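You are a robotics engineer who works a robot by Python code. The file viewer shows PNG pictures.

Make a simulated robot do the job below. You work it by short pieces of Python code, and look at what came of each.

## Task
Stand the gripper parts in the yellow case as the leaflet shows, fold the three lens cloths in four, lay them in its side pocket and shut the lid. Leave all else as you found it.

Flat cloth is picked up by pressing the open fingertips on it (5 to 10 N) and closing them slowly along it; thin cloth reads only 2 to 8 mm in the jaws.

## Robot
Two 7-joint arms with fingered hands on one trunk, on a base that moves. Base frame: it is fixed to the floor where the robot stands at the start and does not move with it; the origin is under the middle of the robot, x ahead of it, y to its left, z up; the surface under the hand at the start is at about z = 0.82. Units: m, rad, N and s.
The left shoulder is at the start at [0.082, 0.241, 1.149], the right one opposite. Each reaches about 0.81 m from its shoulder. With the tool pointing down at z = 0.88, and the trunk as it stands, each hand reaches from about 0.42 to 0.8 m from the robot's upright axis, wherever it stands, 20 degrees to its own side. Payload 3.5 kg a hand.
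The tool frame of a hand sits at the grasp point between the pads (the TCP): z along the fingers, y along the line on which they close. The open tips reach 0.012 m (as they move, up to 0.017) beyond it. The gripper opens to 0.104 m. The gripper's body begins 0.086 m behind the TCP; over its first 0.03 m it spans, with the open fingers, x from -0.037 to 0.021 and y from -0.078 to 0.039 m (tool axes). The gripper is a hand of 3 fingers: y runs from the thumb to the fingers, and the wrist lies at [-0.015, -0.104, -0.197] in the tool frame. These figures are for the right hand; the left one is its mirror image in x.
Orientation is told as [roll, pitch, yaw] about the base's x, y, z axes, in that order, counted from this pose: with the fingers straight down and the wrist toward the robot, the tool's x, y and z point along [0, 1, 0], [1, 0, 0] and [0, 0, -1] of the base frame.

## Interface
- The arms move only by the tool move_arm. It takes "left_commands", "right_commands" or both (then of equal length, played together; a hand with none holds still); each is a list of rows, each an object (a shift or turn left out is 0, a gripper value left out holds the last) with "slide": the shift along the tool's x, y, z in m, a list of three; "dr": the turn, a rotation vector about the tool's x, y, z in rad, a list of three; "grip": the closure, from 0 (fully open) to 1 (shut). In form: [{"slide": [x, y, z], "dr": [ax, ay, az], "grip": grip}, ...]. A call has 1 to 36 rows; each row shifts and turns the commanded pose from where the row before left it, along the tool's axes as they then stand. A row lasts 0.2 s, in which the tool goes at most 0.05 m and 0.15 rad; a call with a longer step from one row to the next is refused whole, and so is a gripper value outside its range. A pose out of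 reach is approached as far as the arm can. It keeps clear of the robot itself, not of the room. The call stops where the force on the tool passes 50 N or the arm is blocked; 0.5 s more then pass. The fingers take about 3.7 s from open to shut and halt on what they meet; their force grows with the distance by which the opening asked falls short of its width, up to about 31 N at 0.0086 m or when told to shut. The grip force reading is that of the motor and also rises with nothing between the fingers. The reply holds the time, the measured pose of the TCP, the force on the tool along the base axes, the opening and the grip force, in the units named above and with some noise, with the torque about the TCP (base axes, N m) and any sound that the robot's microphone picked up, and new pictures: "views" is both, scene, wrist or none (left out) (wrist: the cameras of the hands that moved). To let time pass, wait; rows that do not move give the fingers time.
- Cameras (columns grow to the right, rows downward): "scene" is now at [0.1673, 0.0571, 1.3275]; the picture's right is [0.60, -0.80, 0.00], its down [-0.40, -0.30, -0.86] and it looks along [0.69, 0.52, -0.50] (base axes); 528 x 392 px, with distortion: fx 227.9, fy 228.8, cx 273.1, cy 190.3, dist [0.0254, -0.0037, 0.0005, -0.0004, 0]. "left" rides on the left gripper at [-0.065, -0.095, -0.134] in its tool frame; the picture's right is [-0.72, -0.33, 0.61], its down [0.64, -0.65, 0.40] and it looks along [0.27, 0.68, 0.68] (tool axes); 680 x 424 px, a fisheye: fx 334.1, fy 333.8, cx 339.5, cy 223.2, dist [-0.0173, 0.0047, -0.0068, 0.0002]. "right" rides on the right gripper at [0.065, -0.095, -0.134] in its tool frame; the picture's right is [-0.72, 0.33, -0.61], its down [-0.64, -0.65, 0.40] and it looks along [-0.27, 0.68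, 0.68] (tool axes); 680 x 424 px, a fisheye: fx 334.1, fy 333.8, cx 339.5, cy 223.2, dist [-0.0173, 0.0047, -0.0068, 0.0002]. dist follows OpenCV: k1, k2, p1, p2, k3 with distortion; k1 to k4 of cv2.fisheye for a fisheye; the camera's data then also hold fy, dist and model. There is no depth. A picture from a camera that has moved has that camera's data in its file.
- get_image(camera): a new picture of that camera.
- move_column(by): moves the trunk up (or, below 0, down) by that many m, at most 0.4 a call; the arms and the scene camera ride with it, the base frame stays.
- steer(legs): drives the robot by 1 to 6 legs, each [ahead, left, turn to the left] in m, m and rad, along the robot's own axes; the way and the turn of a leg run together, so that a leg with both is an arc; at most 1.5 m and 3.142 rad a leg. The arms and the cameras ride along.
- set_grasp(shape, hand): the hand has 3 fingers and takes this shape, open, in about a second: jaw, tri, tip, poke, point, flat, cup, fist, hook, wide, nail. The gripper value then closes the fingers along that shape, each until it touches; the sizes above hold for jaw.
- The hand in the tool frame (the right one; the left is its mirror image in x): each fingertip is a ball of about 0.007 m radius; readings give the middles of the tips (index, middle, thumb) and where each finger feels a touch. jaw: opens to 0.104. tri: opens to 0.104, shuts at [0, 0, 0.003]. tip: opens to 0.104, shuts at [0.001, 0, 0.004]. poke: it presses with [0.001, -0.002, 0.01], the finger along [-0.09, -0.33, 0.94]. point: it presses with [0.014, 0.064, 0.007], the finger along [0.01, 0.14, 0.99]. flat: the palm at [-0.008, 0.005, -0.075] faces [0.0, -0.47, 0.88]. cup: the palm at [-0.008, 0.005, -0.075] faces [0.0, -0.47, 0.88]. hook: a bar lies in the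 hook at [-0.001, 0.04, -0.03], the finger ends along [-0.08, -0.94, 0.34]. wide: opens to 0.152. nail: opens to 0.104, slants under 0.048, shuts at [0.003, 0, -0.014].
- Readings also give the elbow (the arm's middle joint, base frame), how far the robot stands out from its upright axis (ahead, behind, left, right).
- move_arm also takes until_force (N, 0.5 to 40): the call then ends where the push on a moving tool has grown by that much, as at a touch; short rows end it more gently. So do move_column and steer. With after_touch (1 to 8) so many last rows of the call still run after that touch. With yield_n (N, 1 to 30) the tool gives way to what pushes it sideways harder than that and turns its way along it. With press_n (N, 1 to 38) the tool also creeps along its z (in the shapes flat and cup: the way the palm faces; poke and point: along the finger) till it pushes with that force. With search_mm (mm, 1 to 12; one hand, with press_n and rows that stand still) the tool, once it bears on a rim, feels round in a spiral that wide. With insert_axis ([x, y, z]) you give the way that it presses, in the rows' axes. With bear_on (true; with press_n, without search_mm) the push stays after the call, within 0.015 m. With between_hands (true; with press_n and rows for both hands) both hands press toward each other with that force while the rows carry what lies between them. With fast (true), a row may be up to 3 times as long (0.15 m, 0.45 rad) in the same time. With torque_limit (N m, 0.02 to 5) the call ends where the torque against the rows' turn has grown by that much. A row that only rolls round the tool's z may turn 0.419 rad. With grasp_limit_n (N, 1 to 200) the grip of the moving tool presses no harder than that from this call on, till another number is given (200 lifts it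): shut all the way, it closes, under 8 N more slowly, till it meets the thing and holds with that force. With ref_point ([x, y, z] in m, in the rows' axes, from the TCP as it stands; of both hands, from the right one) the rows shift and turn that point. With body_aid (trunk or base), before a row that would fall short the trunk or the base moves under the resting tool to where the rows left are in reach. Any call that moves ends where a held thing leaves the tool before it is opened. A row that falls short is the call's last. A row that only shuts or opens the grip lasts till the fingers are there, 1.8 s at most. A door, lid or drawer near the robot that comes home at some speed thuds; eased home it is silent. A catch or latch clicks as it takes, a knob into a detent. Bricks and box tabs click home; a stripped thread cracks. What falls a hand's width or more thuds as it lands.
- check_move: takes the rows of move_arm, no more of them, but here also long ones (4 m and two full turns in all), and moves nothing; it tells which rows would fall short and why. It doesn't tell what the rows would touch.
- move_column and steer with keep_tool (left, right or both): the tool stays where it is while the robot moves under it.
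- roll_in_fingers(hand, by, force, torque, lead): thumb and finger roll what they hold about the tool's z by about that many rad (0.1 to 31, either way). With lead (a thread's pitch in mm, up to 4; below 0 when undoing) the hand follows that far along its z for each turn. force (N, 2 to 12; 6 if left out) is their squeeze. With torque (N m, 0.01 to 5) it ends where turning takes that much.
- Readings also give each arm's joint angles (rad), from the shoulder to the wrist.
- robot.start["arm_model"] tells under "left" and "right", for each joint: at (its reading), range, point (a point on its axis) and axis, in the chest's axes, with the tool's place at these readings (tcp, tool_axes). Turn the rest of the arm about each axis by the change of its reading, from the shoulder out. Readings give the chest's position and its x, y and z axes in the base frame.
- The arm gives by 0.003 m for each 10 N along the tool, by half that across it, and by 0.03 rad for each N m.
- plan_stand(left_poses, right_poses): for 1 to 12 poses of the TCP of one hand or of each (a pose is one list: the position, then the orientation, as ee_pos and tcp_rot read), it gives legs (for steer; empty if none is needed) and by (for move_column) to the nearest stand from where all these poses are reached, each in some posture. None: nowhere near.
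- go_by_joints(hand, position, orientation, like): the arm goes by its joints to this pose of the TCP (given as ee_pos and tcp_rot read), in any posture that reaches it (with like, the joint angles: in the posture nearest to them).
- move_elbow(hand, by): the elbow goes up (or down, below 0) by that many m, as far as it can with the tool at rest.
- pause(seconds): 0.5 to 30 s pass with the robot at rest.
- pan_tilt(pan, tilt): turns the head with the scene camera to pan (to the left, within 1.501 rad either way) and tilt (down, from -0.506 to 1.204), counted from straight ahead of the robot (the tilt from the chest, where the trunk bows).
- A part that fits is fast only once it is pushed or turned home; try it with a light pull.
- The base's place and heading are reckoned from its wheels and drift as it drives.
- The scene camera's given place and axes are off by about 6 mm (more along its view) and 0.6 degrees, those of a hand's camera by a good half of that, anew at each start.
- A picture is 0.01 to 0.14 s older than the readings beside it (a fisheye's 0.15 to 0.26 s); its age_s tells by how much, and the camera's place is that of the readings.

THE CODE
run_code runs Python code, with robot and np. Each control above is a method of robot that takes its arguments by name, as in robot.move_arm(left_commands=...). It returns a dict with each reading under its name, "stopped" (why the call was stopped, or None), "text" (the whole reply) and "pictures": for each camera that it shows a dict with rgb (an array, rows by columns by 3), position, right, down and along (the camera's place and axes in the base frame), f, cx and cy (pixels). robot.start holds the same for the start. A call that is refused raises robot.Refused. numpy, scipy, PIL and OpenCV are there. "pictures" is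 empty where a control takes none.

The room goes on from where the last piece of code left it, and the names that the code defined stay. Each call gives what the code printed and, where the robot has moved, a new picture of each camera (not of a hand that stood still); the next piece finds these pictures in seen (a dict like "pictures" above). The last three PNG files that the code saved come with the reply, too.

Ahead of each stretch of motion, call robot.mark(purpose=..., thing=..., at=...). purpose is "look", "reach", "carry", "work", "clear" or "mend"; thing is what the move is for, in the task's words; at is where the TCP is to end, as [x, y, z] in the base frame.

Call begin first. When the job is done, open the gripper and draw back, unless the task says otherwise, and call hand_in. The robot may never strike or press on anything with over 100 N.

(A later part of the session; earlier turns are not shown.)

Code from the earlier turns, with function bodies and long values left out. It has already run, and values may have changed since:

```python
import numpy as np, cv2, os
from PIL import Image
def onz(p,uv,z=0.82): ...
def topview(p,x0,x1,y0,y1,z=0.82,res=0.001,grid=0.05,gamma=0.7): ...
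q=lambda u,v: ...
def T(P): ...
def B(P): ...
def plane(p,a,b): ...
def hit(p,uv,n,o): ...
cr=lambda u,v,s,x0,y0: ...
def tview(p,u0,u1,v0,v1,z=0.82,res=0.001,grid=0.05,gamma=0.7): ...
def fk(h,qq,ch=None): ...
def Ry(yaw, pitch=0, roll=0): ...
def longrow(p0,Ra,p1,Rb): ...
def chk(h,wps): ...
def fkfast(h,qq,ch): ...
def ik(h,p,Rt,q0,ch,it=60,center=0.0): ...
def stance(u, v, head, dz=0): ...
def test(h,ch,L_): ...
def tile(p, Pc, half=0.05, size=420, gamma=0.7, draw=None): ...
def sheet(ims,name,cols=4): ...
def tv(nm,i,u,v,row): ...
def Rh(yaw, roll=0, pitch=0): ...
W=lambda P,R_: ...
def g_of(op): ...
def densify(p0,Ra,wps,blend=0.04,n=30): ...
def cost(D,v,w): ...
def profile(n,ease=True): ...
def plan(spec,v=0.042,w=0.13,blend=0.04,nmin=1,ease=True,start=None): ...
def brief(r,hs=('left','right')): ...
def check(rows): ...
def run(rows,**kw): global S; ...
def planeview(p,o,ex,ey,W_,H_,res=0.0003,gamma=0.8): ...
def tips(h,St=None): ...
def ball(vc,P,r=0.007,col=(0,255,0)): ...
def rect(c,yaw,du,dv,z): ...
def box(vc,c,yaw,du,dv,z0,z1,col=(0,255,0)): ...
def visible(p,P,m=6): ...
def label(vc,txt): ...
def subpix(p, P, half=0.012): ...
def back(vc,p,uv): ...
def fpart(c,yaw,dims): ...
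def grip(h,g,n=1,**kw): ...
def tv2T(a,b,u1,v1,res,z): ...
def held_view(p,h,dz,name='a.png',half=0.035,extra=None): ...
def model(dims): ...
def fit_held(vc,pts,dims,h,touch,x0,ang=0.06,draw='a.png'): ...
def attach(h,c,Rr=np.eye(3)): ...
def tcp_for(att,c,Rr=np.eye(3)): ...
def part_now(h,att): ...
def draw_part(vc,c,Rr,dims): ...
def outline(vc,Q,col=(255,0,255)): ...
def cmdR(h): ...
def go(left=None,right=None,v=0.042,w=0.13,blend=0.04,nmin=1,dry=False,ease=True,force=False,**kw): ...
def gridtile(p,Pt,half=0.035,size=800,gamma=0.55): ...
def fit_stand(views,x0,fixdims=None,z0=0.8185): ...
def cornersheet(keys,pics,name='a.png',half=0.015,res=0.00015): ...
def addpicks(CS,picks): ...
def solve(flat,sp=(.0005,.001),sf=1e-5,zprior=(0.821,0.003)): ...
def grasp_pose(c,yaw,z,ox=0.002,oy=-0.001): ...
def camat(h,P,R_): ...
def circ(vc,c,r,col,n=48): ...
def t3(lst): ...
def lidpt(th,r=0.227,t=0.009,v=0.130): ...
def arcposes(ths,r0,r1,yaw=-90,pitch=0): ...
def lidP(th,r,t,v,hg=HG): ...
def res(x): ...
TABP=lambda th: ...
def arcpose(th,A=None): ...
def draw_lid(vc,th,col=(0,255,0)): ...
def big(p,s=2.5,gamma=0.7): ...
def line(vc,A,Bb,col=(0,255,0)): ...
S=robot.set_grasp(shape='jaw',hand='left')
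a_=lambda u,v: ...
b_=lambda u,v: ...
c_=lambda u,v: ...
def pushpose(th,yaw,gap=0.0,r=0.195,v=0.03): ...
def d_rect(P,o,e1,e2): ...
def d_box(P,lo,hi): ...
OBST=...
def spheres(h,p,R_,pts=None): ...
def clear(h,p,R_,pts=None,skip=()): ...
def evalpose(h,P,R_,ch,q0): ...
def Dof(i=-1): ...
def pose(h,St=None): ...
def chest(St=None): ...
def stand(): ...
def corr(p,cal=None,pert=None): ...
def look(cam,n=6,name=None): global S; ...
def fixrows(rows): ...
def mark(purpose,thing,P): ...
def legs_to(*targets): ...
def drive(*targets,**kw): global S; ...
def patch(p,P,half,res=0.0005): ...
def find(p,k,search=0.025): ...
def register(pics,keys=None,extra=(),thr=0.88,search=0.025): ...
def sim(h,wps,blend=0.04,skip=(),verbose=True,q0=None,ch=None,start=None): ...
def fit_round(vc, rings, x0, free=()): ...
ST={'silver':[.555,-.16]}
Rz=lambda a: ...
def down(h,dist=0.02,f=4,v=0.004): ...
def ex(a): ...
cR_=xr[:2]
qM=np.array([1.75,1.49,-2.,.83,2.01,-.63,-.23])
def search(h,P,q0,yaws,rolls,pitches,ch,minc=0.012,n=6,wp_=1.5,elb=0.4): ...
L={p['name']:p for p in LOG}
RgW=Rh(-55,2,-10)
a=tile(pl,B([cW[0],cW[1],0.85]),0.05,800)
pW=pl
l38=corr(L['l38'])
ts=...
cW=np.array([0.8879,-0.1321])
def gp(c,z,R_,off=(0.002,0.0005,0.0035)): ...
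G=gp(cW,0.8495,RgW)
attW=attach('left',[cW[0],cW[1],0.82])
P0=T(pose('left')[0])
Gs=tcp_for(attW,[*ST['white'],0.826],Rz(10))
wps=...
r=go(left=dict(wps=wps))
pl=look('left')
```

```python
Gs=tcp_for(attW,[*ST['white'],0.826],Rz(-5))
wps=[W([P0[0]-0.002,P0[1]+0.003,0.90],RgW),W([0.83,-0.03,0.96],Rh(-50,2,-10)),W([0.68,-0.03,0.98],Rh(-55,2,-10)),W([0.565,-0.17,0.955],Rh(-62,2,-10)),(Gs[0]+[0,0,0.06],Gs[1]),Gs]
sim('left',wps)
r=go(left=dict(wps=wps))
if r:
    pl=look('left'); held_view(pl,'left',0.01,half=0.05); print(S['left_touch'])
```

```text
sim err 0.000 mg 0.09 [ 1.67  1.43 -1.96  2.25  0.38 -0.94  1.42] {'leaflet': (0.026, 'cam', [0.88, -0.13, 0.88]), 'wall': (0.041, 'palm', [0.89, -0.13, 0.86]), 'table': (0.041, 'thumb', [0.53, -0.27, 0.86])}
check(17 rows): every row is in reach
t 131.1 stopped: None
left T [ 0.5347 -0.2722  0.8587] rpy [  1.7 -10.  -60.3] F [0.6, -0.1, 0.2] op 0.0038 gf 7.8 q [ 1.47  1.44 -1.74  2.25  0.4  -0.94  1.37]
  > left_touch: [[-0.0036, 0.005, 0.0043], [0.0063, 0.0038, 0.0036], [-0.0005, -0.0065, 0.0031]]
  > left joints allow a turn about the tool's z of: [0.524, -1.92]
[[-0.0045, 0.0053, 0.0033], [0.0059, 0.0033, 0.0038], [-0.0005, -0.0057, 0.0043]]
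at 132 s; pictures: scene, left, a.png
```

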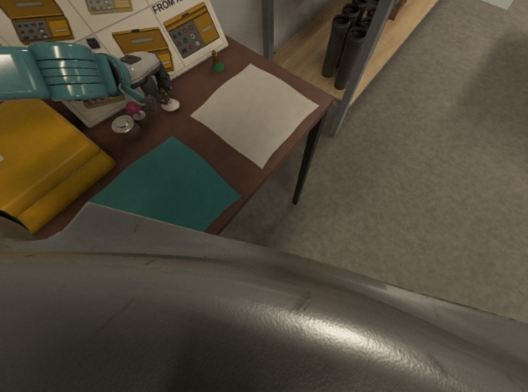

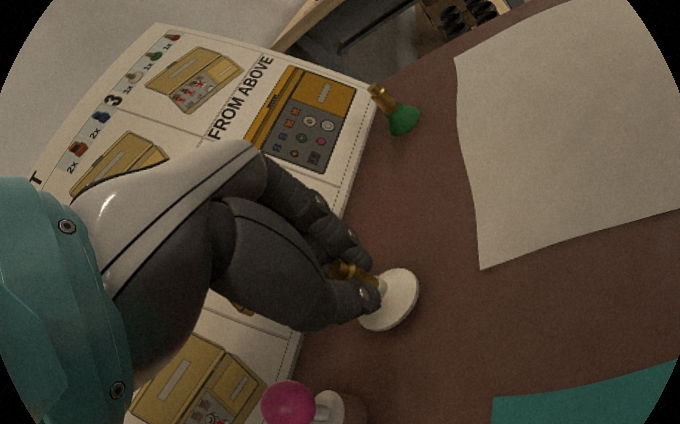

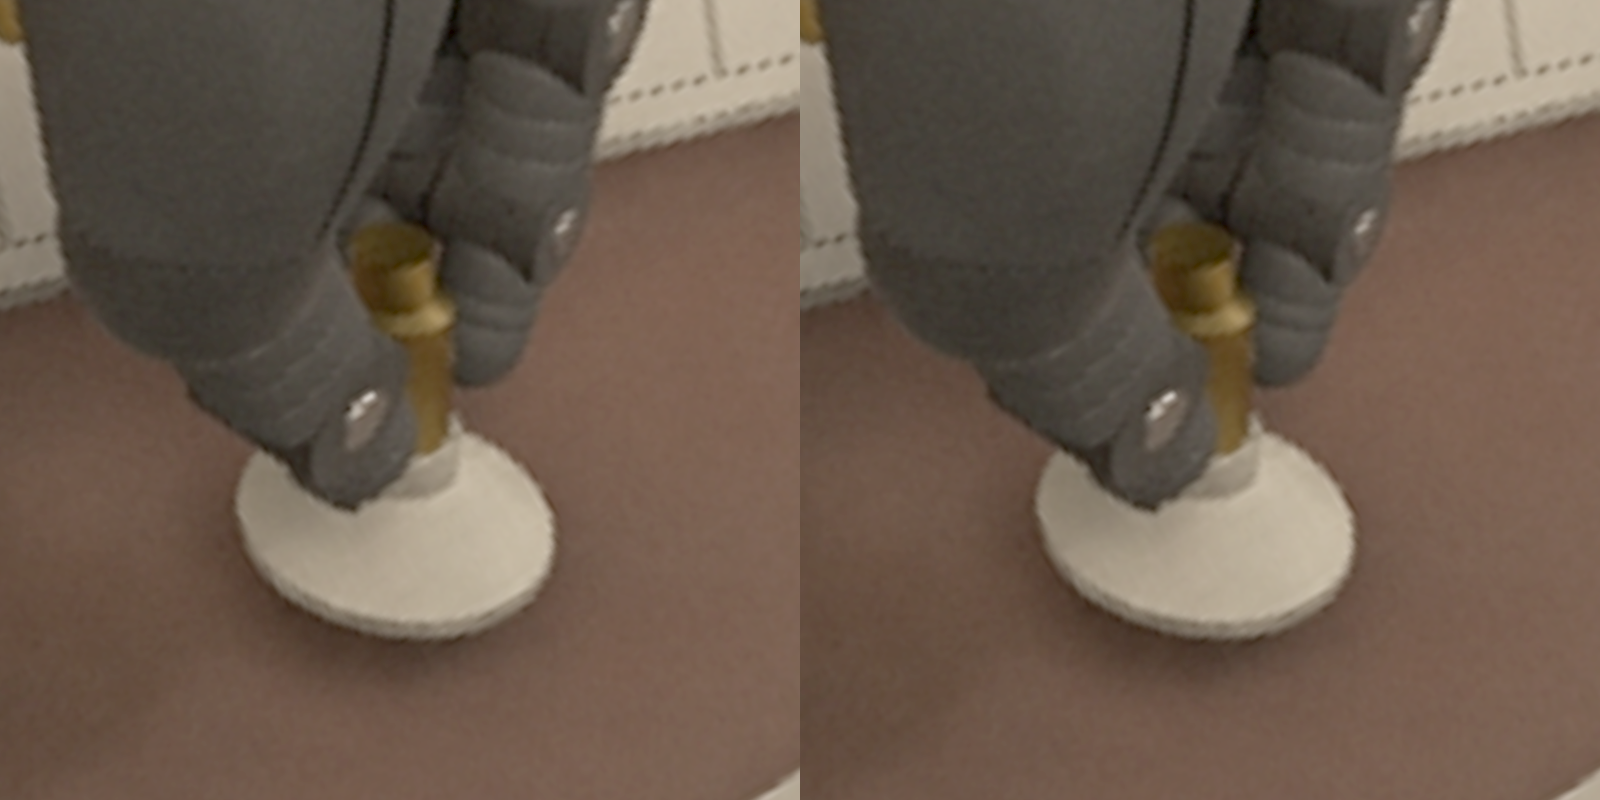

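```python
down('left',0.0058,f=3,v=0.004)
mark('clear','white suction cup',T(pose('left')[0]))
grip('left',g_of(0.034))
pl=look('left'); a=tile(pl,B([*ST['white'],0.845]),0.05,700); sheet([label(a,'w')],'a.png',1)
print(t3([(ts[0],[241,127]),(ts[1],[717-480,131])]), T(onz(ts[0],[241,127],0.867)))
cR_=T(onz(ts[0],[241,127],0.867))[:2]
search('left',[cR_[0],cR_[1],0.853],qM,range(-100,10,10),range(-50,41,5),range(-35,6,5),chest(),minc=0.012,n=14,wp_=1.0)
```

```text
check(2 rows): every row is in reach
t 132.9 stopped: stopped in row 2 (left hand): the force on the tool changed by as much as was asked; the commanded pose now lies on the row's line, as far along as the tool got
left T [ 0.5348 -0.2722  0.8537] rpy [  1.7 -10.1 -60.4] F [1.0, -0.2, 1.4] op 0.0038 gf 8.5 q [ 1.46  1.44 -1.74  2.24  0.38 -0.94  1.39]
  > left_touch: [[-0.0047, 0.0048, 0.0043], [0.0061, 0.0038, 0.0036], [0.0004, -0.006, 0.0042]]
  > left joints allow a turn about the tool's z of: [0.524, -1.92]
  > stopped in row 2 (left hand): the force on the tool changed by as much as was asked; the commanded pose now lies on the row's line, as far along as the tool got
t 134.4 stopped: None
left T [ 0.5348 -0.2722  0.8535] rpy [  1.7 -10.  -60.4] F [1.2, -0.3, 0.7] op 0.0304 gf 0.2 q [ 1.46  1.44 -1.74  2.24  0.38 -0.94  1.39]
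  > left_mean force: [1.03, -0.39, 1.05]
  > right_mean force: [-0.46, 0.45, -0.34]
  > left joints allow a turn about the tool's z of: [0.524, -1.92]
(array([ 0.891 , -0.2363,  0.8634]), [0.0, 0.0]) [ 0.8878 -0.2321  0.867 ]
-60 5 -20 mg 0.30 [ 1.23  1.17 -1.37  0.6   2.56 -0.45 -1.15] (0.012, 'forearm', 'leaflet')
-60 5 -25 mg 0.27 [ 1.04  1.18 -1.08  0.67  2.59 -0.4  -1.27] (0.017, 'cam', 'leaflet')
-50 -5 -25 mg 0.27 [ 1.03  1.17 -1.07  0.64  2.59 -0.4  -1.1 ] (0.014, 'cam', 'leaflet')
-50 0 -30 mg 0.34 [ 0.79  1.21 -0.81  0.83  2.52 -0.2  -1.14] (0.014, 'cam', 'leaflet')
-60 5 -30 mg 0.27 [ 0.83  1.16 -0.75  0.7   2.59 -0.38 -1.41] (0.02, 'cam', 'leaflet')
-50 -5 -30 mg 0.27 [ 0.82  1.15 -0.74  0.69  2.59 -0.37 -1.24] (0.017, 'cam', 'leaflet')
-70 15 -25 mg 0.27 [ 0.97  1.19 -0.99  0.7   2.59 -0.39 -1.49] (0.02, 'wrist', 'leaflet')
-60 5 -35 mg 0.27 [ 0.67  1.1  -0.45  0.7   2.59 -0.4  -1.55] (0.021, 'forearm', 'case')
-60 10 -30 mg 0.51 [ 0.71  1.18 -0.64  0.84  2.36 -0.24 -1.23] (0.013, 'wrist', 'leaflet')
-50 -5 -35 mg 0.27 [ 0.66  1.1  -0.45  0.71  2.59 -0.38 -1.4 ] (0.019, 'forearm', 'case')
-40 -15 -25 mg 0.27 [ 0.95  1.17 -0.96  0.64  2.59 -0.38 -0.96] (0.013, 'cam', 'leaflet')
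-90 30 -15 mg 0.27 [ 1.14  1.16 -1.19  0.61  2.6  -0.54 -1.82] (0.015, 'cam', 'case')
-80 25 -20 mg 0.28 [ 1.05  1.21 -1.12  0.73  2.58 -0.39 -1.63] (0.012, 'wrist', 'leaflet')
-70 15 -30 mg 0.26 [ 0.78  1.15 -0.67  0.71  2.6  -0.4  -1.62] (0.018, 'cam', 'case')
at 135 s; pictures: scene, left, a.png
```

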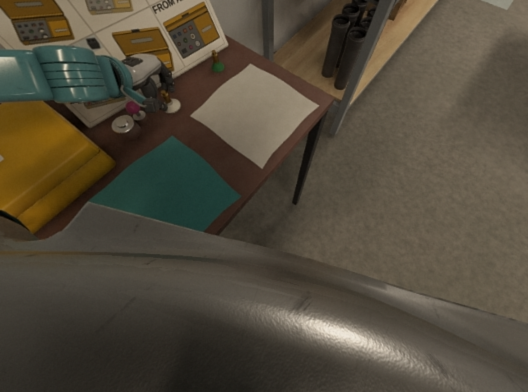

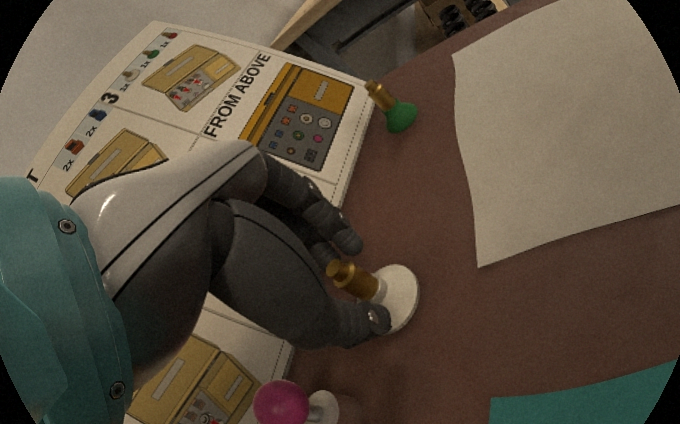

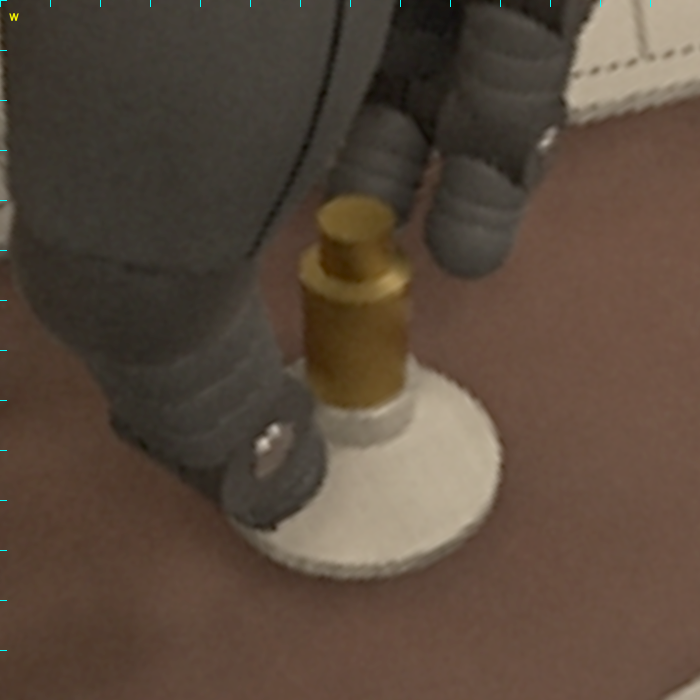

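```python
ST['white']=T(onz(a,[356,218],0.8668))[:2]; print(ST)
p0,Rn=pose('left'); P0=T(p0)
for Rg in[(-60,5,-22),(-60,7,-25),(-62,8,-24),(-58,4,-25),(-65,10,-24)]:
    RgR=Rh(*Rg); G=gp(cR_,0.849,RgR); PG=T(G[0])
    wpsR=[W([P0[0],P0[1],0.90],Rn),W([0.565,-0.17,0.945],Rh(-62,2,-8)),W([0.68,-0.03,0.965],Rh(-55,2,-10)),W([0.83,-0.04,0.94],Rh(-55,3,-15)),W([0.878,-0.13,0.89],RgR),W([PG[0]-0.002,PG[1]+0.004,0.878],RgR),G]
    print(Rg); sim('left',wpsR,blend=0.03)
```

```text
{'silver': array([ 0.5555, -0.161 ]), 'mag': array([ 0.555, -0.2  ]), 'white': array([ 0.5381, -0.2737])}
(-60, 5, -22)
sim err 0.015 mg 0.00 [ 1.14  1.19 -1.25  0.67  2.56 -0.4  -1.18] {'leaflet': (-0.007, 'cam', [0.88, -0.21, 0.88]), 'gusset': (0.035, 'cam', [0.88, -0.23, 0.85]), 'case': (0.04, 'cam', [0.88, -0.19, 0.88]), 'table': (0.027, 'thumb', [0.88, -0.23, 0.85])}
(-60, 7, -25)
sim err 0.076 mg 0.00 [ 0.99  1.22 -1.06  0.76  2.52 -0.31 -1.21] {'leaflet': (-0.007, 'cam', [0.88, -0.21, 0.88]), 'gusset': (0.034, 'cam', [0.88, -0.23, 0.85]), 'case': (0.029, 'cam', [0.88, -0.17, 0.89]), 'table': (0.025, 'thumb', [0.88, -0.23, 0.85])}
(-62, 8, -24)
sim err 0.054 mg 0.00 [ 1.03  1.21 -1.11  0.73  2.54 -0.35 -1.24] {'leaflet': (-0.006, 'cam', [0.88, -0.21, 0.88]), 'gusset': (0.037, 'cam', [0.88, -0.23, 0.85]), 'case': (0.03, 'cam', [0.88, -0.19, 0.88]), 'table': (0.026, 'thumb', [0.88, -0.23, 0.85])}
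(-58, 4, -25)
sim err 0.070 mg 0.00 [ 0.99  1.2  -1.04  0.73  2.52 -0.35 -1.18] {'leaflet': (-0.007, 'cam', [0.88, -0.21, 0.88]), 'gusset': (0.034, 'cam', [0.88, -0.23, 0.85]), 'case': (0.033, 'cam', [0.88, -0.19, 0.88]), 'table': (0.025, 'thumb', [0.88, -0.23, 0.85])}
(-65, 10, -24)
sim err 0.059 mg 0.00 [ 1.01  1.2  -1.05  0.71  2.53 -0.38 -1.31] {'leaflet': (-0.003, 'cam', [0.88, -0.21, 0.88]), 'gusset': (0.037, 'palm', [0.88, -0.23, 0.85]), 'case': (0.027, 'cam', [0.88, -0.19, 0.88]), 'table': (0.025, 'thumb', [0.88, -0.23, 0.85])}
at 135 s; pictures: none, as the robot has not moved
```

```python
def best(h,P,q0,yaws,rolls,pitches,ch,n=5,elb=0.45):
    out=[]; sh=fkfast(h,q0,ch)[2][1]; sx=1 if h=='left' else -1
    for y in yaws:
        for ro in rolls:
            for pi in pitches:
                R_=Rh(y,ro,pi); w_=B(P)+R_@[.015*sx,-.104,-.197]
                if np.linalg.norm(w_-sh)>0.574: continue
                out.append((-clear(h,B(P),R_)[0],y,ro,pi))
    out.sort(); res=[]
    for c,y,ro,pi in out[:40]:
        qq,err,mg,cl=evalpose(h,P,Rh(y,ro,pi),ch,q0)
        if err<1e-3 and qq[3]>elb: res.append((-cl[0],y,ro,pi,round(mg,2),qq.round(2),cl))
    res.sort(key=lambda x:x[0])
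    for r_ in res[:n]: print('  ',r_[1:])
qR=np.array([1.04,1.18,-1.08,0.67,2.59,-0.4,-1.27])
for P in([0.884,-0.229,0.852],[0.884,-0.229,0.876],[0.884,-0.20,0.876],[0.895,-0.20,0.876],[0.89,-0.17,0.876],[0.89,-0.13,0.876]):
    print(P); best('left',P,qR,range(-80,-39,5),range(-10,26,5),range(-40,-9,5),chest(),n=4)
```

```text
[0.884, -0.229, 0.852]
   (-75, 15, -20, np.float64(0.38), array([ 1.09,  1.15, -1.07,  0.57,  2.48, -0.57, -1.47]), (0.021, 'cam', 'leaflet'))
   (-70, 10, -25, np.float64(0.34), array([ 0.98,  1.14, -0.88,  0.57,  2.52, -0.56, -1.48]), (0.02, 'cam', 'case'))
   (-60, 0, -30, np.float64(0.32), array([ 0.86,  1.1 , -0.66,  0.55,  2.54, -0.56, -1.42]), (0.02, 'cam', 'case'))
   (-70, 15, -25, np.float64(0.34), array([ 0.9 ,  1.2 , -0.9 ,  0.76,  2.53, -0.37, -1.44]), (0.019, 'cam', 'leaflet'))
[0.884, -0.229, 0.876]
   (-80, 20, -25, np.float64(0.33), array([ 0.92,  1.21, -0.84,  0.71,  2.53, -0.53, -1.61]), (0.017, 'cam', 'case'))
   (-70, 20, -35, np.float64(0.33), array([ 0.48,  1.17, -0.33,  0.96,  2.53, -0.23, -1.63]), (0.015, 'cam', 'leaflet'))
   (-65, 5, -35, np.float64(0.31), array([ 0.7 ,  1.13, -0.45,  0.69,  2.55, -0.53, -1.53]), (0.015, 'cam', 'case'))
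   (-80, 20, -20, np.float64(0.41), array([ 1.09,  1.22, -1.07,  0.7 ,  2.45, -0.53, -1.49]), (0.014, 'cam', 'leaflet'))
[0.884, -0.2, 0.876]
   (-80, 15, -20, np.float64(0.36), array([ 1.08,  1.21, -1.01,  0.56,  2.5 , -0.72, -1.55]), (0.03, 'cam', 'leaflet'))
   (-80, 15, -25, np.float64(0.33), array([ 0.93,  1.2 , -0.78,  0.56,  2.53, -0.73, -1.64]), (0.021, 'cam', 'case'))
   (-80, 20, -20, np.float64(0.34), array([ 0.97,  1.3 , -0.99,  0.77,  2.52, -0.53, -1.53]), (0.019, 'cam', 'case'))
   (-70, 10, -25, np.float64(0.32), array([ 0.86,  1.27, -0.82,  0.74,  2.54, -0.54, -1.41]), (0.017, 'cam', 'leaflet'))
[0.895, -0.2, 0.876]
   (-80, 20, -20, np.float64(0.36), array([ 1.05,  1.23, -1.  ,  0.62,  2.51, -0.61, -1.58]), (0.026, 'cam', 'case'))
   (-80, 20, -15, np.float64(0.48), array([ 1.18,  1.22, -1.15,  0.6 ,  2.38, -0.64, -1.46]), (0.025, 'cam', 'leaflet'))
   (-70, 10, -25, np.float64(0.33), array([ 0.97,  1.21, -0.87,  0.58,  2.53, -0.62, -1.46]), (0.025, 'cam', 'leaflet'))
   (-75, 15, -20, np.float64(0.38), array([ 1.1 ,  1.22, -1.06,  0.58,  2.48, -0.63, -1.46]), (0.024, 'cam', 'leaflet'))
[0.89, -0.17, 0.876]
   (-70, 10, -20, np.float64(0.33), array([ 0.98,  1.31, -1.  ,  0.68,  2.53, -0.62, -1.37]), (0.034, 'cam', 'leaflet'))
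   (-80, 20, -10, np.float64(0.55), array([ 1.21,  1.31, -1.25,  0.71,  2.31, -0.64, -1.36]), (0.033, 'cam', 'leaflet'))
   (-75, 15, -15, np.float64(0.43), array([ 1.12,  1.31, -1.16,  0.69,  2.43, -0.63, -1.36]), (0.033, 'cam', 'leaflet'))
   (-80, 20, -15, np.float64(0.4), array([ 1.05,  1.33, -1.1 ,  0.74,  2.46, -0.6 , -1.48]), (0.032, 'cam', 'case'))
[0.89, -0.13, 0.876]
   (-75, 15, -10, np.float64(0.47), array([ 1.15,  1.38, -1.23,  0.71,  2.39, -0.69, -1.32]), (0.049, 'finger', 'wall'))
   (-70, 10, -15, np.float64(0.34), array([ 1.02,  1.38, -1.11,  0.69,  2.52, -0.67, -1.33]), (0.047, 'finger', 'wall'))
   (-70, 10, -10, np.float64(0.48), array([ 1.21,  1.35, -1.28,  0.64,  2.38, -0.73, -1.23]), (0.046, 'finger', 'wall'))
   (-70, 15, -10, np.float64(0.55), array([ 1.17,  1.43, -1.3 ,  0.83,  2.31, -0.57, -1.14]), (0.046, 'cam', 'leaflet'))
at 135 s; pictures: none, as the robot has not moved
```

```python
for Rg in[(-76,17,-22),(-78,18,-21),(-75,15,-22),(-78,17,-23)]:
    RgR=Rh(*Rg); G=gp(cR_,0.849,RgR); PG=T(G[0])
    wpsR=[W([P0[0],P0[1],0.90],Rn),W([0.57,-0.17,0.945],Rh(-62,2,-6)),W([0.69,-0.03,0.965],Rh(-58,3,-6)),W([0.84,-0.04,0.93],Rh(-62,8,-12)),W([0.889,-0.13,0.885],Rh(-72,14,-16)),W([0.890,-0.19,0.875],RgR),W([PG[0],PG[1]+0.006,0.874],RgR),G]
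    print(Rg,PG.round(4)); sim('left',wpsR,blend=0.03)
    print('  tips',[T(G[0]+RgR@np.array(t)).round(3) for t in([-.006,.025,.004],[.011,.025,.004],[0,-.025,.003])])
go(left=dict(wps=wpsR),dry=True,blend=0.03)
```

```text
(-76, 17, -22) [ 0.8846 -0.2313  0.8514]
sim err 0.000 mg 0.00 [ 1.03  1.16 -1.01  0.61  2.54 -0.52 -1.55] {'leaflet': (0.014, 'cam', [0.89, -0.22, 0.87]), 'gusset': (0.036, 'palm', [0.88, -0.23, 0.85]), 'case': (0.019, 'cam', [0.88, -0.23, 0.85]), 'table': (0.026, 'thumb', [0.88, -0.23, 0.85])}
  tips [array([ 0.886, -0.257,  0.856]), array([ 0.902, -0.251,  0.86 ]), array([ 0.88 , -0.21 ,  0.839])]
(-78, 18, -21) [ 0.8846 -0.2313  0.8514]
sim err 0.000 mg 0.01 [ 1.06  1.15 -1.04  0.58  2.54 -0.56 -1.58] {'leaflet': (0.016, 'cam', [0.89, -0.22, 0.87]), 'gusset': (0.036, 'palm', [0.88, -0.23, 0.85]), 'case': (0.018, 'cam', [0.88, -0.23, 0.85]), 'table': (0.026, 'thumb', [0.88, -0.23, 0.85])}
  tips [array([ 0.885, -0.257,  0.855]), array([ 0.901, -0.252,  0.86 ]), array([ 0.881, -0.209,  0.84 ])]
(-75, 15, -22) [ 0.8846 -0.2313  0.8515]
sim err 0.000 mg 0.01 [ 1.06  1.14 -1.03  0.56  2.54 -0.56 -1.53] {'leaflet': (0.014, 'cam', [0.89, -0.22, 0.87]), 'gusset': (0.038, 'palm', [0.88, -0.23, 0.85]), 'case': (0.021, 'cam', [0.88, -0.23, 0.85]), 'table': (0.026, 'thumb', [0.88, -0.23, 0.85])}
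  tips [array([ 0.887, -0.257,  0.856]), array([ 0.902, -0.251,  0.86 ]), array([ 0.88 , -0.21 ,  0.839])]
(-78, 17, -23) [ 0.8846 -0.2312  0.8513]
sim err 0.000 mg 0.00 [ 1.02  1.12 -0.93  0.53  2.53 -0.6  -1.63] {'leaflet': (0.019, 'cam', [0.89, -0.22, 0.87]), 'gusset': (0.038, 'palm', [0.88, -0.23, 0.85]), 'case': (0.016, 'cam', [0.88, -0.23, 0.85]), 'table': (0.025, 'thumb', [0.88, -0.23, 0.85])}
  tips [array([ 0.885, -0.257,  0.856]), array([ 0.901, -0.252,  0.861]), array([ 0.881, -0.21 ,  0.839])]
check(19 rows): every row is in reach
at 135 s; pictures: scene
```

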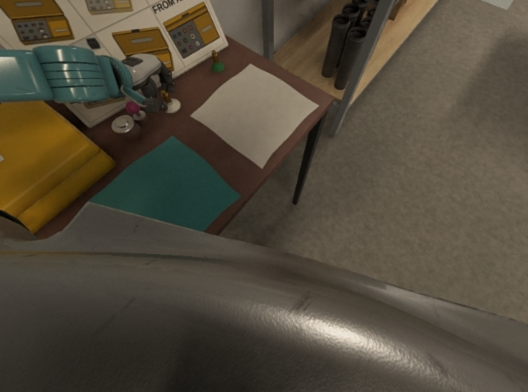

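```python
RgR=Rh(-77,17,-22)
wpsR=[W([P0[0],P0[1],0.90],Rn),W([0.57,-0.17,0.945],Rh(-62,2,-6)),W([0.69,-0.03,0.965],Rh(-58,3,-6)),W([0.84,-0.04,0.93],Rh(-62,8,-12)),W([0.889,-0.125,0.885],Rh(-72,14,-16)),W([0.890,-0.175,0.876],Rh(-76,16,-20))]
sim('left',wpsR,blend=0.03)
mark('reach','red suction cup',[0.8846,-0.2313,0.8514])
r=go(left=dict(wps=wpsR,grip=g_of(0.038),gfrom=0.3),blend=0.03)
pl=look('left'); a=tile(pl,B([*cR_,0.845]),0.04,700); sheet([label(a,'red')],'a.png',1); Image.fromarray(big(pl,2)['rgb']).save('b.png')
```

```text
sim err 0.000 mg 0.00 [ 1.08  1.33 -1.21  0.72  2.71 -0.57 -1.57] {'leaflet': (0.038, 'cam', [0.89, -0.18, 0.88]), 'case': (0.028, 'cam', [0.89, -0.18, 0.88])}
check(17 rows): every row is in reach
t 139.2 stopped: None
left T [ 0.8898 -0.1745  0.8755] rpy [ 15.9 -19.9 -75.7] F [1.5, -0.5, 0.9] op 0.0351 gf 0.1 q [ 1.25  1.35 -1.48  0.73  2.88 -0.55 -1.63]
  > left joints allow a turn about the tool's z of: [0.175, -0.349]
at 140 s; pictures: scene, left, a.png, b.png
```

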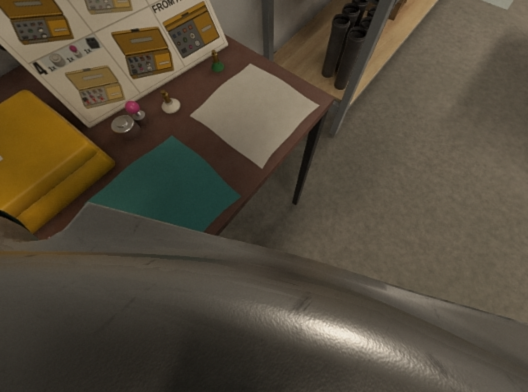

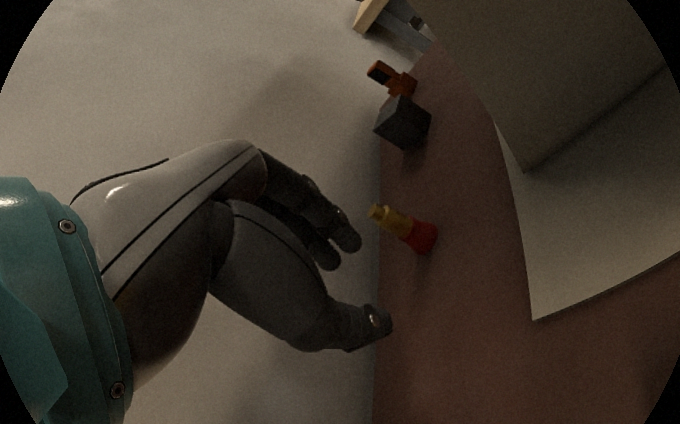

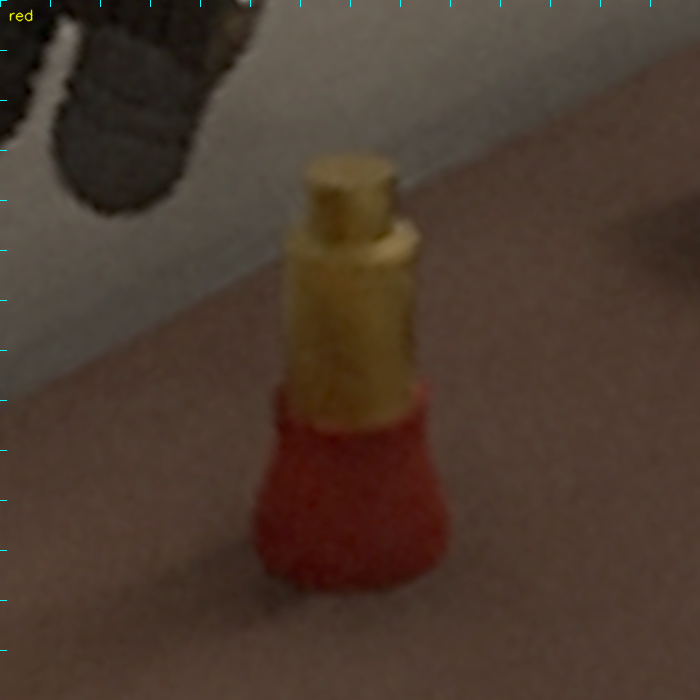

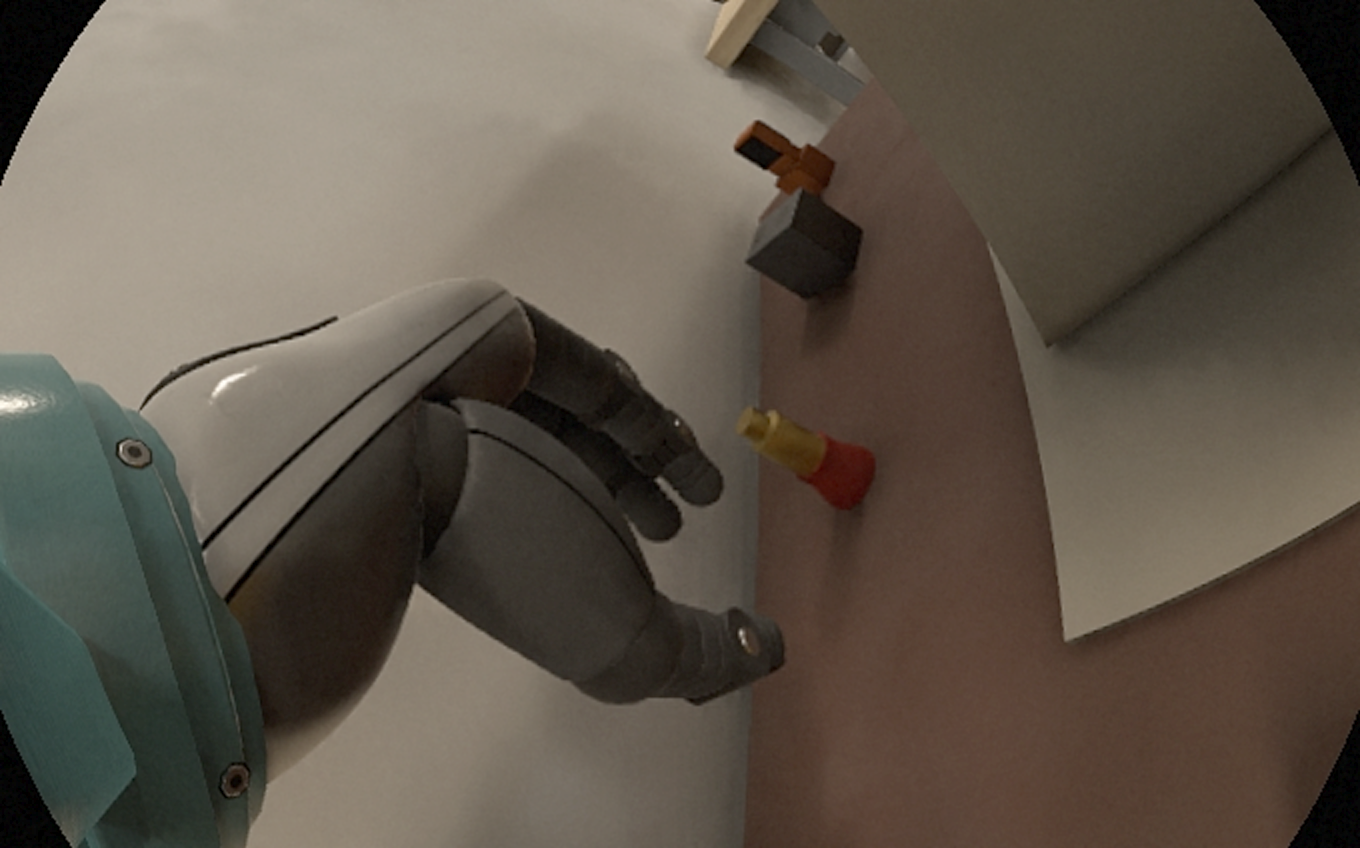

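```python
pR=pl
print(t3([(a,[351,172]),(ts[0],[241,127]),(ts[1],[717-480,131])]), T(onz(a,[351,172],0.8668)))
fit_round(a,[(0.0113,0.822,[(253,525),(450,522),(352,592)]),(0,0.8668,[(351,172)])],cR_,free=[('z',1)])
print(S['left_fingertips'],S['left_elbow'])
cR2=np.array([0.8880,-0.2325])
G=gp(cR2,0.849,RgR); PG=T(G[0])
wps=[W([0.888,-0.205,0.875],RgR),W([PG[0],PG[1]+0.003,0.874],RgR),G]
sim('left',wps,blend=0.012); go(left=dict(wps=wps),v=0.02,blend=0.012,dry=True)
```

```text
(array([ 0.8892, -0.2338,  0.8658]), [0.0003, 0.0002, 0.0003]) [ 0.8877 -0.2322  0.8668]
[ 0.8855 -0.2295  0.8682] res mm [0.7 0.8 0.4 0.1 0.1]
[[-0.0056, 0.0263, 0.0047], [0.0115, 0.0266, 0.0038], [0.0002, -0.0273, 0.0035]] [0.493, 0.286, 1.108]
sim err 0.000 mg 0.10 [ 1.05  1.15 -1.01  0.58  2.54 -0.56 -1.58] {'leaflet': (0.015, 'cam', [0.89, -0.22, 0.87]), 'gusset': (0.037, 'palm', [0.88, -0.23, 0.85]), 'case': (0.018, 'cam', [0.88, -0.23, 0.85]), 'table': (0.026, 'thumb', [0.88, -0.23, 0.85])}
check(5 rows): every row is in reach
at 140 s; pictures: scene
```

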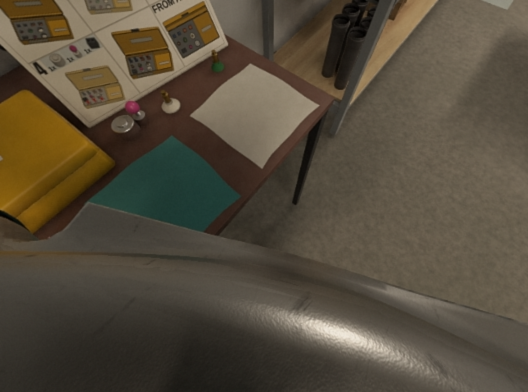

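```python
cR_=np.array([0.8877,-0.2322])
G=gp(cR_,0.849,RgR); PG=T(G[0])
wps=[W([0.888,-0.205,0.875],RgR),W([PG[0],PG[1]+0.002,0.874],RgR),G]
qq=np.array(S['left_joint angles'])
ok=True
for p_,R_ in wps:
    qq,err,mg,pts=ik('left',p_,R_,qq,chest(),center=0.0); c=clear('left',p_,R_,pts); print(qq.round(2),round(err,4),c,clear('left',p_,R_,pts,skip=('case','table','wall','gusset')))
    ok&=c[0]>0.008
if ok:
    r=go(left=dict(wps=wps),v=0.02,blend=0.012,until_force=6)
    pl=look('left'); held_view(pl,'left',0.005,half=0.045)
```

```text
[ 1.22  1.29 -1.41  0.7   2.86 -0.52 -1.66] 0.0002 (0.021, 'cam', 'case') (0.022, 'cam', 'leaflet')
[ 1.27  1.24 -1.43  0.68  2.81 -0.5  -1.61] 0.0 (0.014, 'cam', 'leaflet') (0.014, 'cam', 'leaflet')
[ 1.19  1.17 -1.36  0.59  2.86 -0.52 -1.69] 0.0002 (0.018, 'cam', 'case') (0.025, 'forearm', 'leaflet')
check(5 rows): every row is in reach
t 143.1 stopped: None
left T [ 0.8846 -0.2311  0.8512] rpy [ 17.  -22.3 -76.9] F [1.9, -0.4, 1.3] op 0.0351 gf 0.0 q [ 1.07  1.15 -1.09  0.57  2.64 -0.55 -1.62]
  > left joints allow a turn about the tool's z of: [0.0, -0.349]
at 144 s; pictures: scene, left, a.png
```

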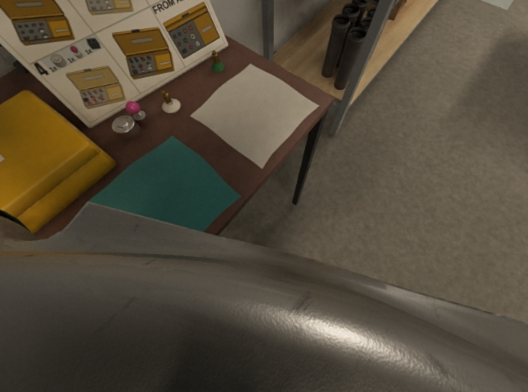

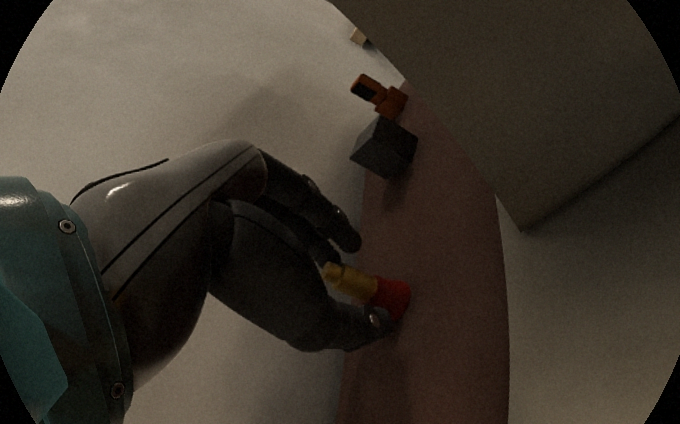

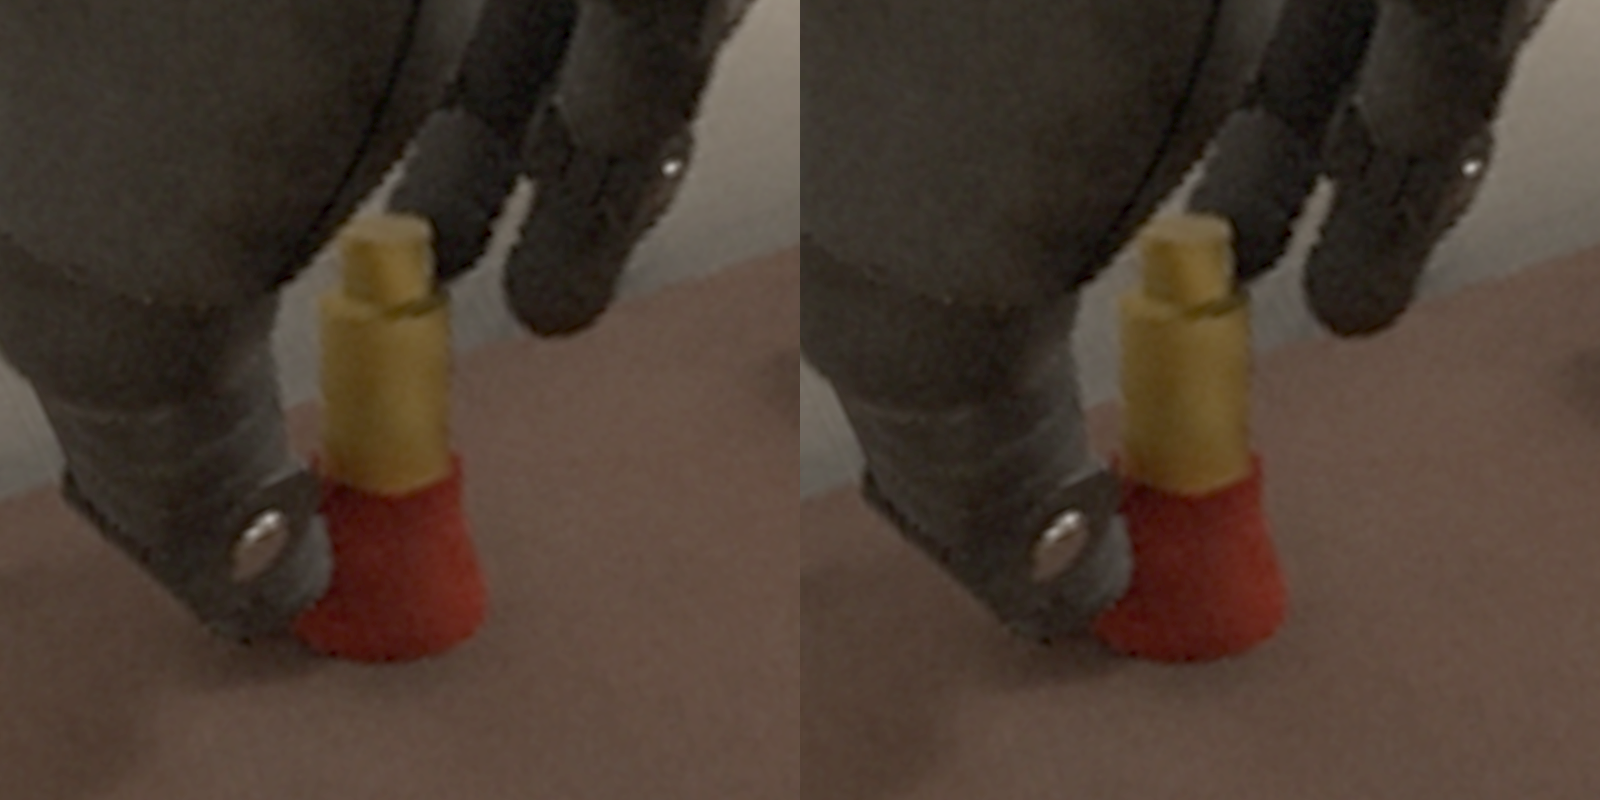

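```python
b=held_view(pl,'left',0.005,half=0.045)
X,e=t3([(b,[387,226]),(a,[351,172]),(ts[0],[241,127]),(ts[1],[717-480,131])]); print(X,e)
p_,R_=pose('left'); off=R_.T@(B([X[0],X[1],0.849])-p_); print('axis in tool',off.round(4))
if abs(off[0]-0.002)<0.002 and abs(off[1])<0.003:
    grip('left',1.0,grasp_limit_n=5)
    pl=look('left'); held_view(pl,'left',0.005,half=0.045); print(S['left_touch'],S['left_fingertips'])
```

```text
[ 0.8884 -0.2327  0.8667] [0.0002, 0.0004, 0.0003, 0.0004]
axis in tool [0.0023 0.0012 0.004 ]
t 145.3 stopped: None
left T [ 0.8845 -0.231   0.8519] rpy [ 17.  -22.3 -76.9] F [1.4, -0.2, 2.3] op 0.0063 gf 3.6 q [ 1.07  1.15 -1.09  0.58  2.64 -0.54 -1.62]
  > left_mean force: [1.64, -0.37, 1.75]
  > left_touch: [[-0.003, 0.005, 0.0041], [0.0082, 0.0072, 0.001], [-0.0006, -0.01, 0.0071]]
  > right_mean force: [-0.09, 0.17, -0.2]
  > left joints allow a turn about the tool's z of: [0.0, -0.349]
[[-0.0032, 0.0051, 0.0039], [0.0089, 0.0074, 0.0025], [0.0002, -0.0101, 0.0069]] [[-0.0055, 0.0102, 0.0045], [0.0111, 0.0115, 0.0043], [-0.0009, -0.0144, 0.0031]]
at 146 s; pictures: scene, left, a.png
```

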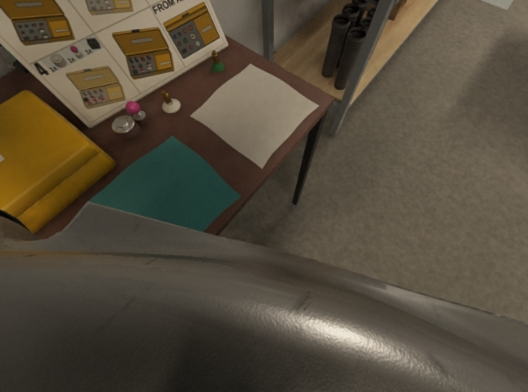

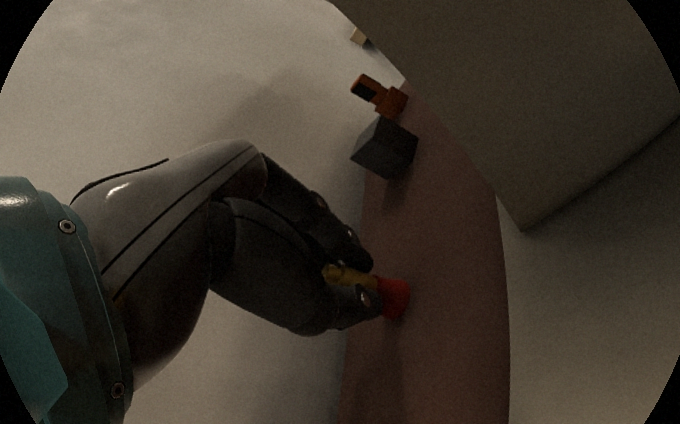

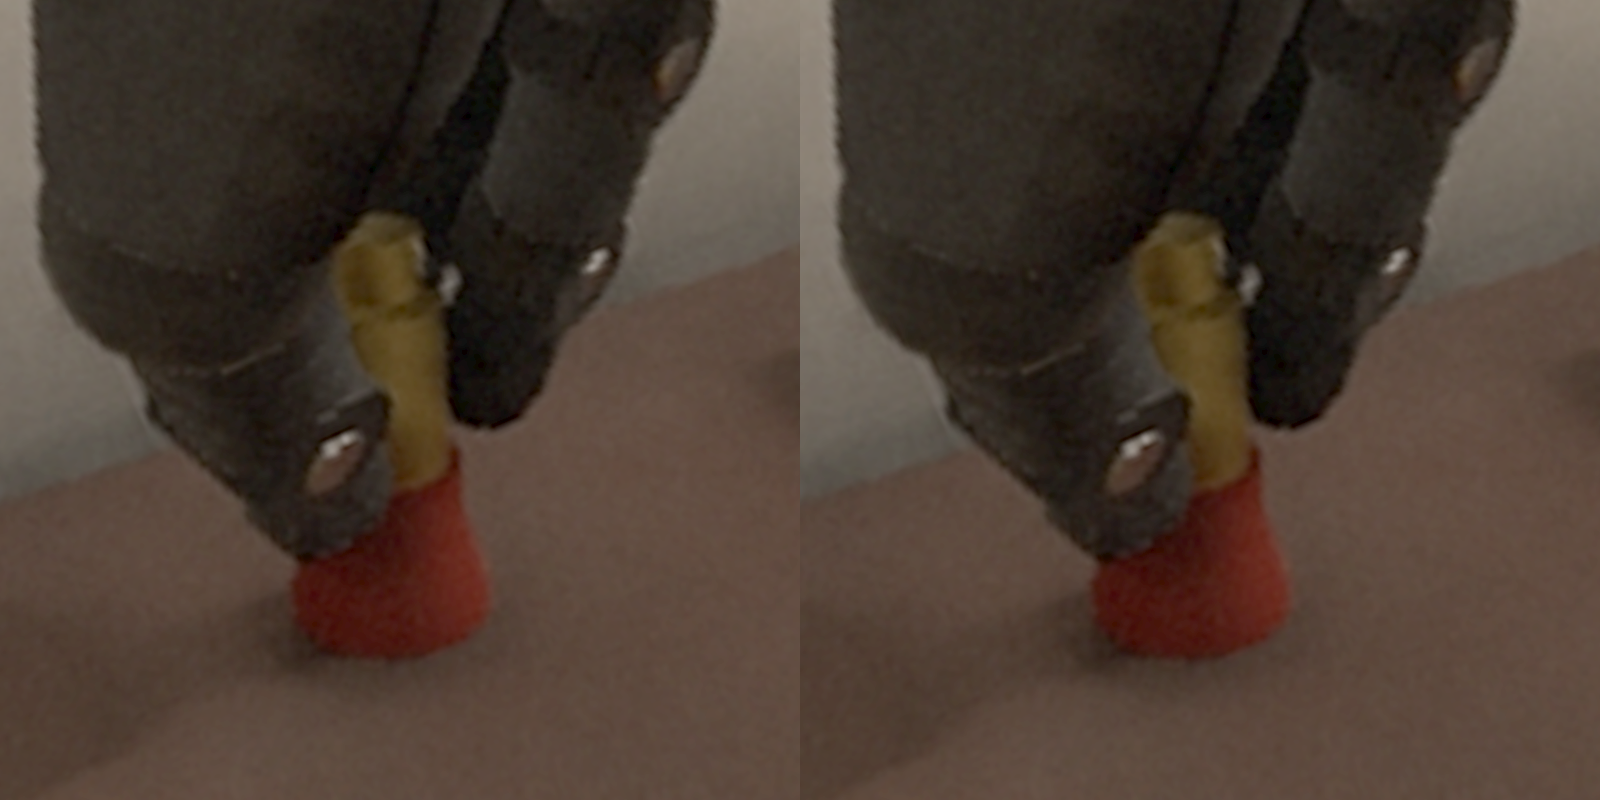

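```python
cR_=np.array([0.8884,-0.2327]); attR=attach('left',[*cR_,0.82]); ST['red']=np.array([0.535,-0.338])
def cyl(c,r,z1):
    def f(P):
        a=np.linalg.norm(P[:,:2]-np.array(c),axis=1)-r; b=P[:,2]-z1
        return np.where((a>0)&(b>0),np.hypot(np.maximum(a,0),np.maximum(b,0)),np.maximum(a,b))
    return f
OBST['white']=cyl(ST['white'],0.009,0.868); OBST['mag']=cyl(ST['mag'],0.014,0.879); OBST['silver']=cyl(ST['silver'],0.024,0.86); OBST['green']=cyl([0.537,-0.4365],0.009,0.868)
P0=T(pose('left')[0])
for an in(20,30,40):
    Gs=tcp_for(attR,[*ST['red'],0.83],Rz(an))
    wps=[W([P0[0]+0.002,P0[1]+0.006,0.866],RgR),W([0.890,-0.18,0.874],Rh(-76,16,-20)),W([0.889,-0.125,0.885],Rh(-72,14,-16)),W([0.84,-0.04,0.94],Rh(-62,8,-12)),W([0.69,-0.03,0.97],Rh(-58,5,-6)),W([0.57,-0.18,0.95],Rh(-62,8,-8)),W([0.535,-0.31,0.925],Rh(-77+an,15,-18)),(Gs[0]+[0,0,0.035],Gs[1]),Gs]
    sim('left',wps,blend=0.03); go(left=dict(wps=wps),blend=0.03,dry=True,v=0.038)
```

```text
sim err 0.231 mg 0.00 [-1.15  2.17  0.82  2.27  2.86  1.52 -1.32] {'leaflet': (0.021, 'cam', [0.89, -0.23, 0.86]), 'gusset': (0.042, 'palm', [0.89, -0.23, 0.86]), 'case': (0.019, 'cam', [0.89, -0.21, 0.87]), 'table': (0.036, 'thumb', [0.53, -0.34, 0.86]), 'white': (0.028, 'thumb', [0.53, -0.34, 0.86])}
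check(22 rows): every row is in reach
sim err 0.322 mg 0.00 [-1.15  2.2   0.97  2.35  2.86  1.8  -1.27] {'leaflet': (0.021, 'cam', [0.89, -0.23, 0.86]), 'gusset': (0.042, 'palm', [0.89, -0.23, 0.86]), 'case': (0.019, 'cam', [0.89, -0.21, 0.87]), 'table': (0.036, 'thumb', [0.53, -0.34, 0.86]), 'white': (0.035, 'thumb', [0.53, -0.34, 0.86])}
check(22 rows): every row is in reach
sim err 0.411 mg 0.00 [-1.15  2.24  1.11  2.42  2.86  2.01 -1.23] {'leaflet': (0.021, 'cam', [0.89, -0.23, 0.86]), 'gusset': (0.042, 'palm', [0.89, -0.23, 0.86]), 'case': (0.019, 'cam', [0.89, -0.21, 0.87]), 'table': (0.036, 'thumb', [0.53, -0.34, 0.86]), 'white': (0.042, 'thumb', [0.53, -0.34, 0.86])}
check(22 rows): every row is in reach
at 146 s; pictures: scene
```

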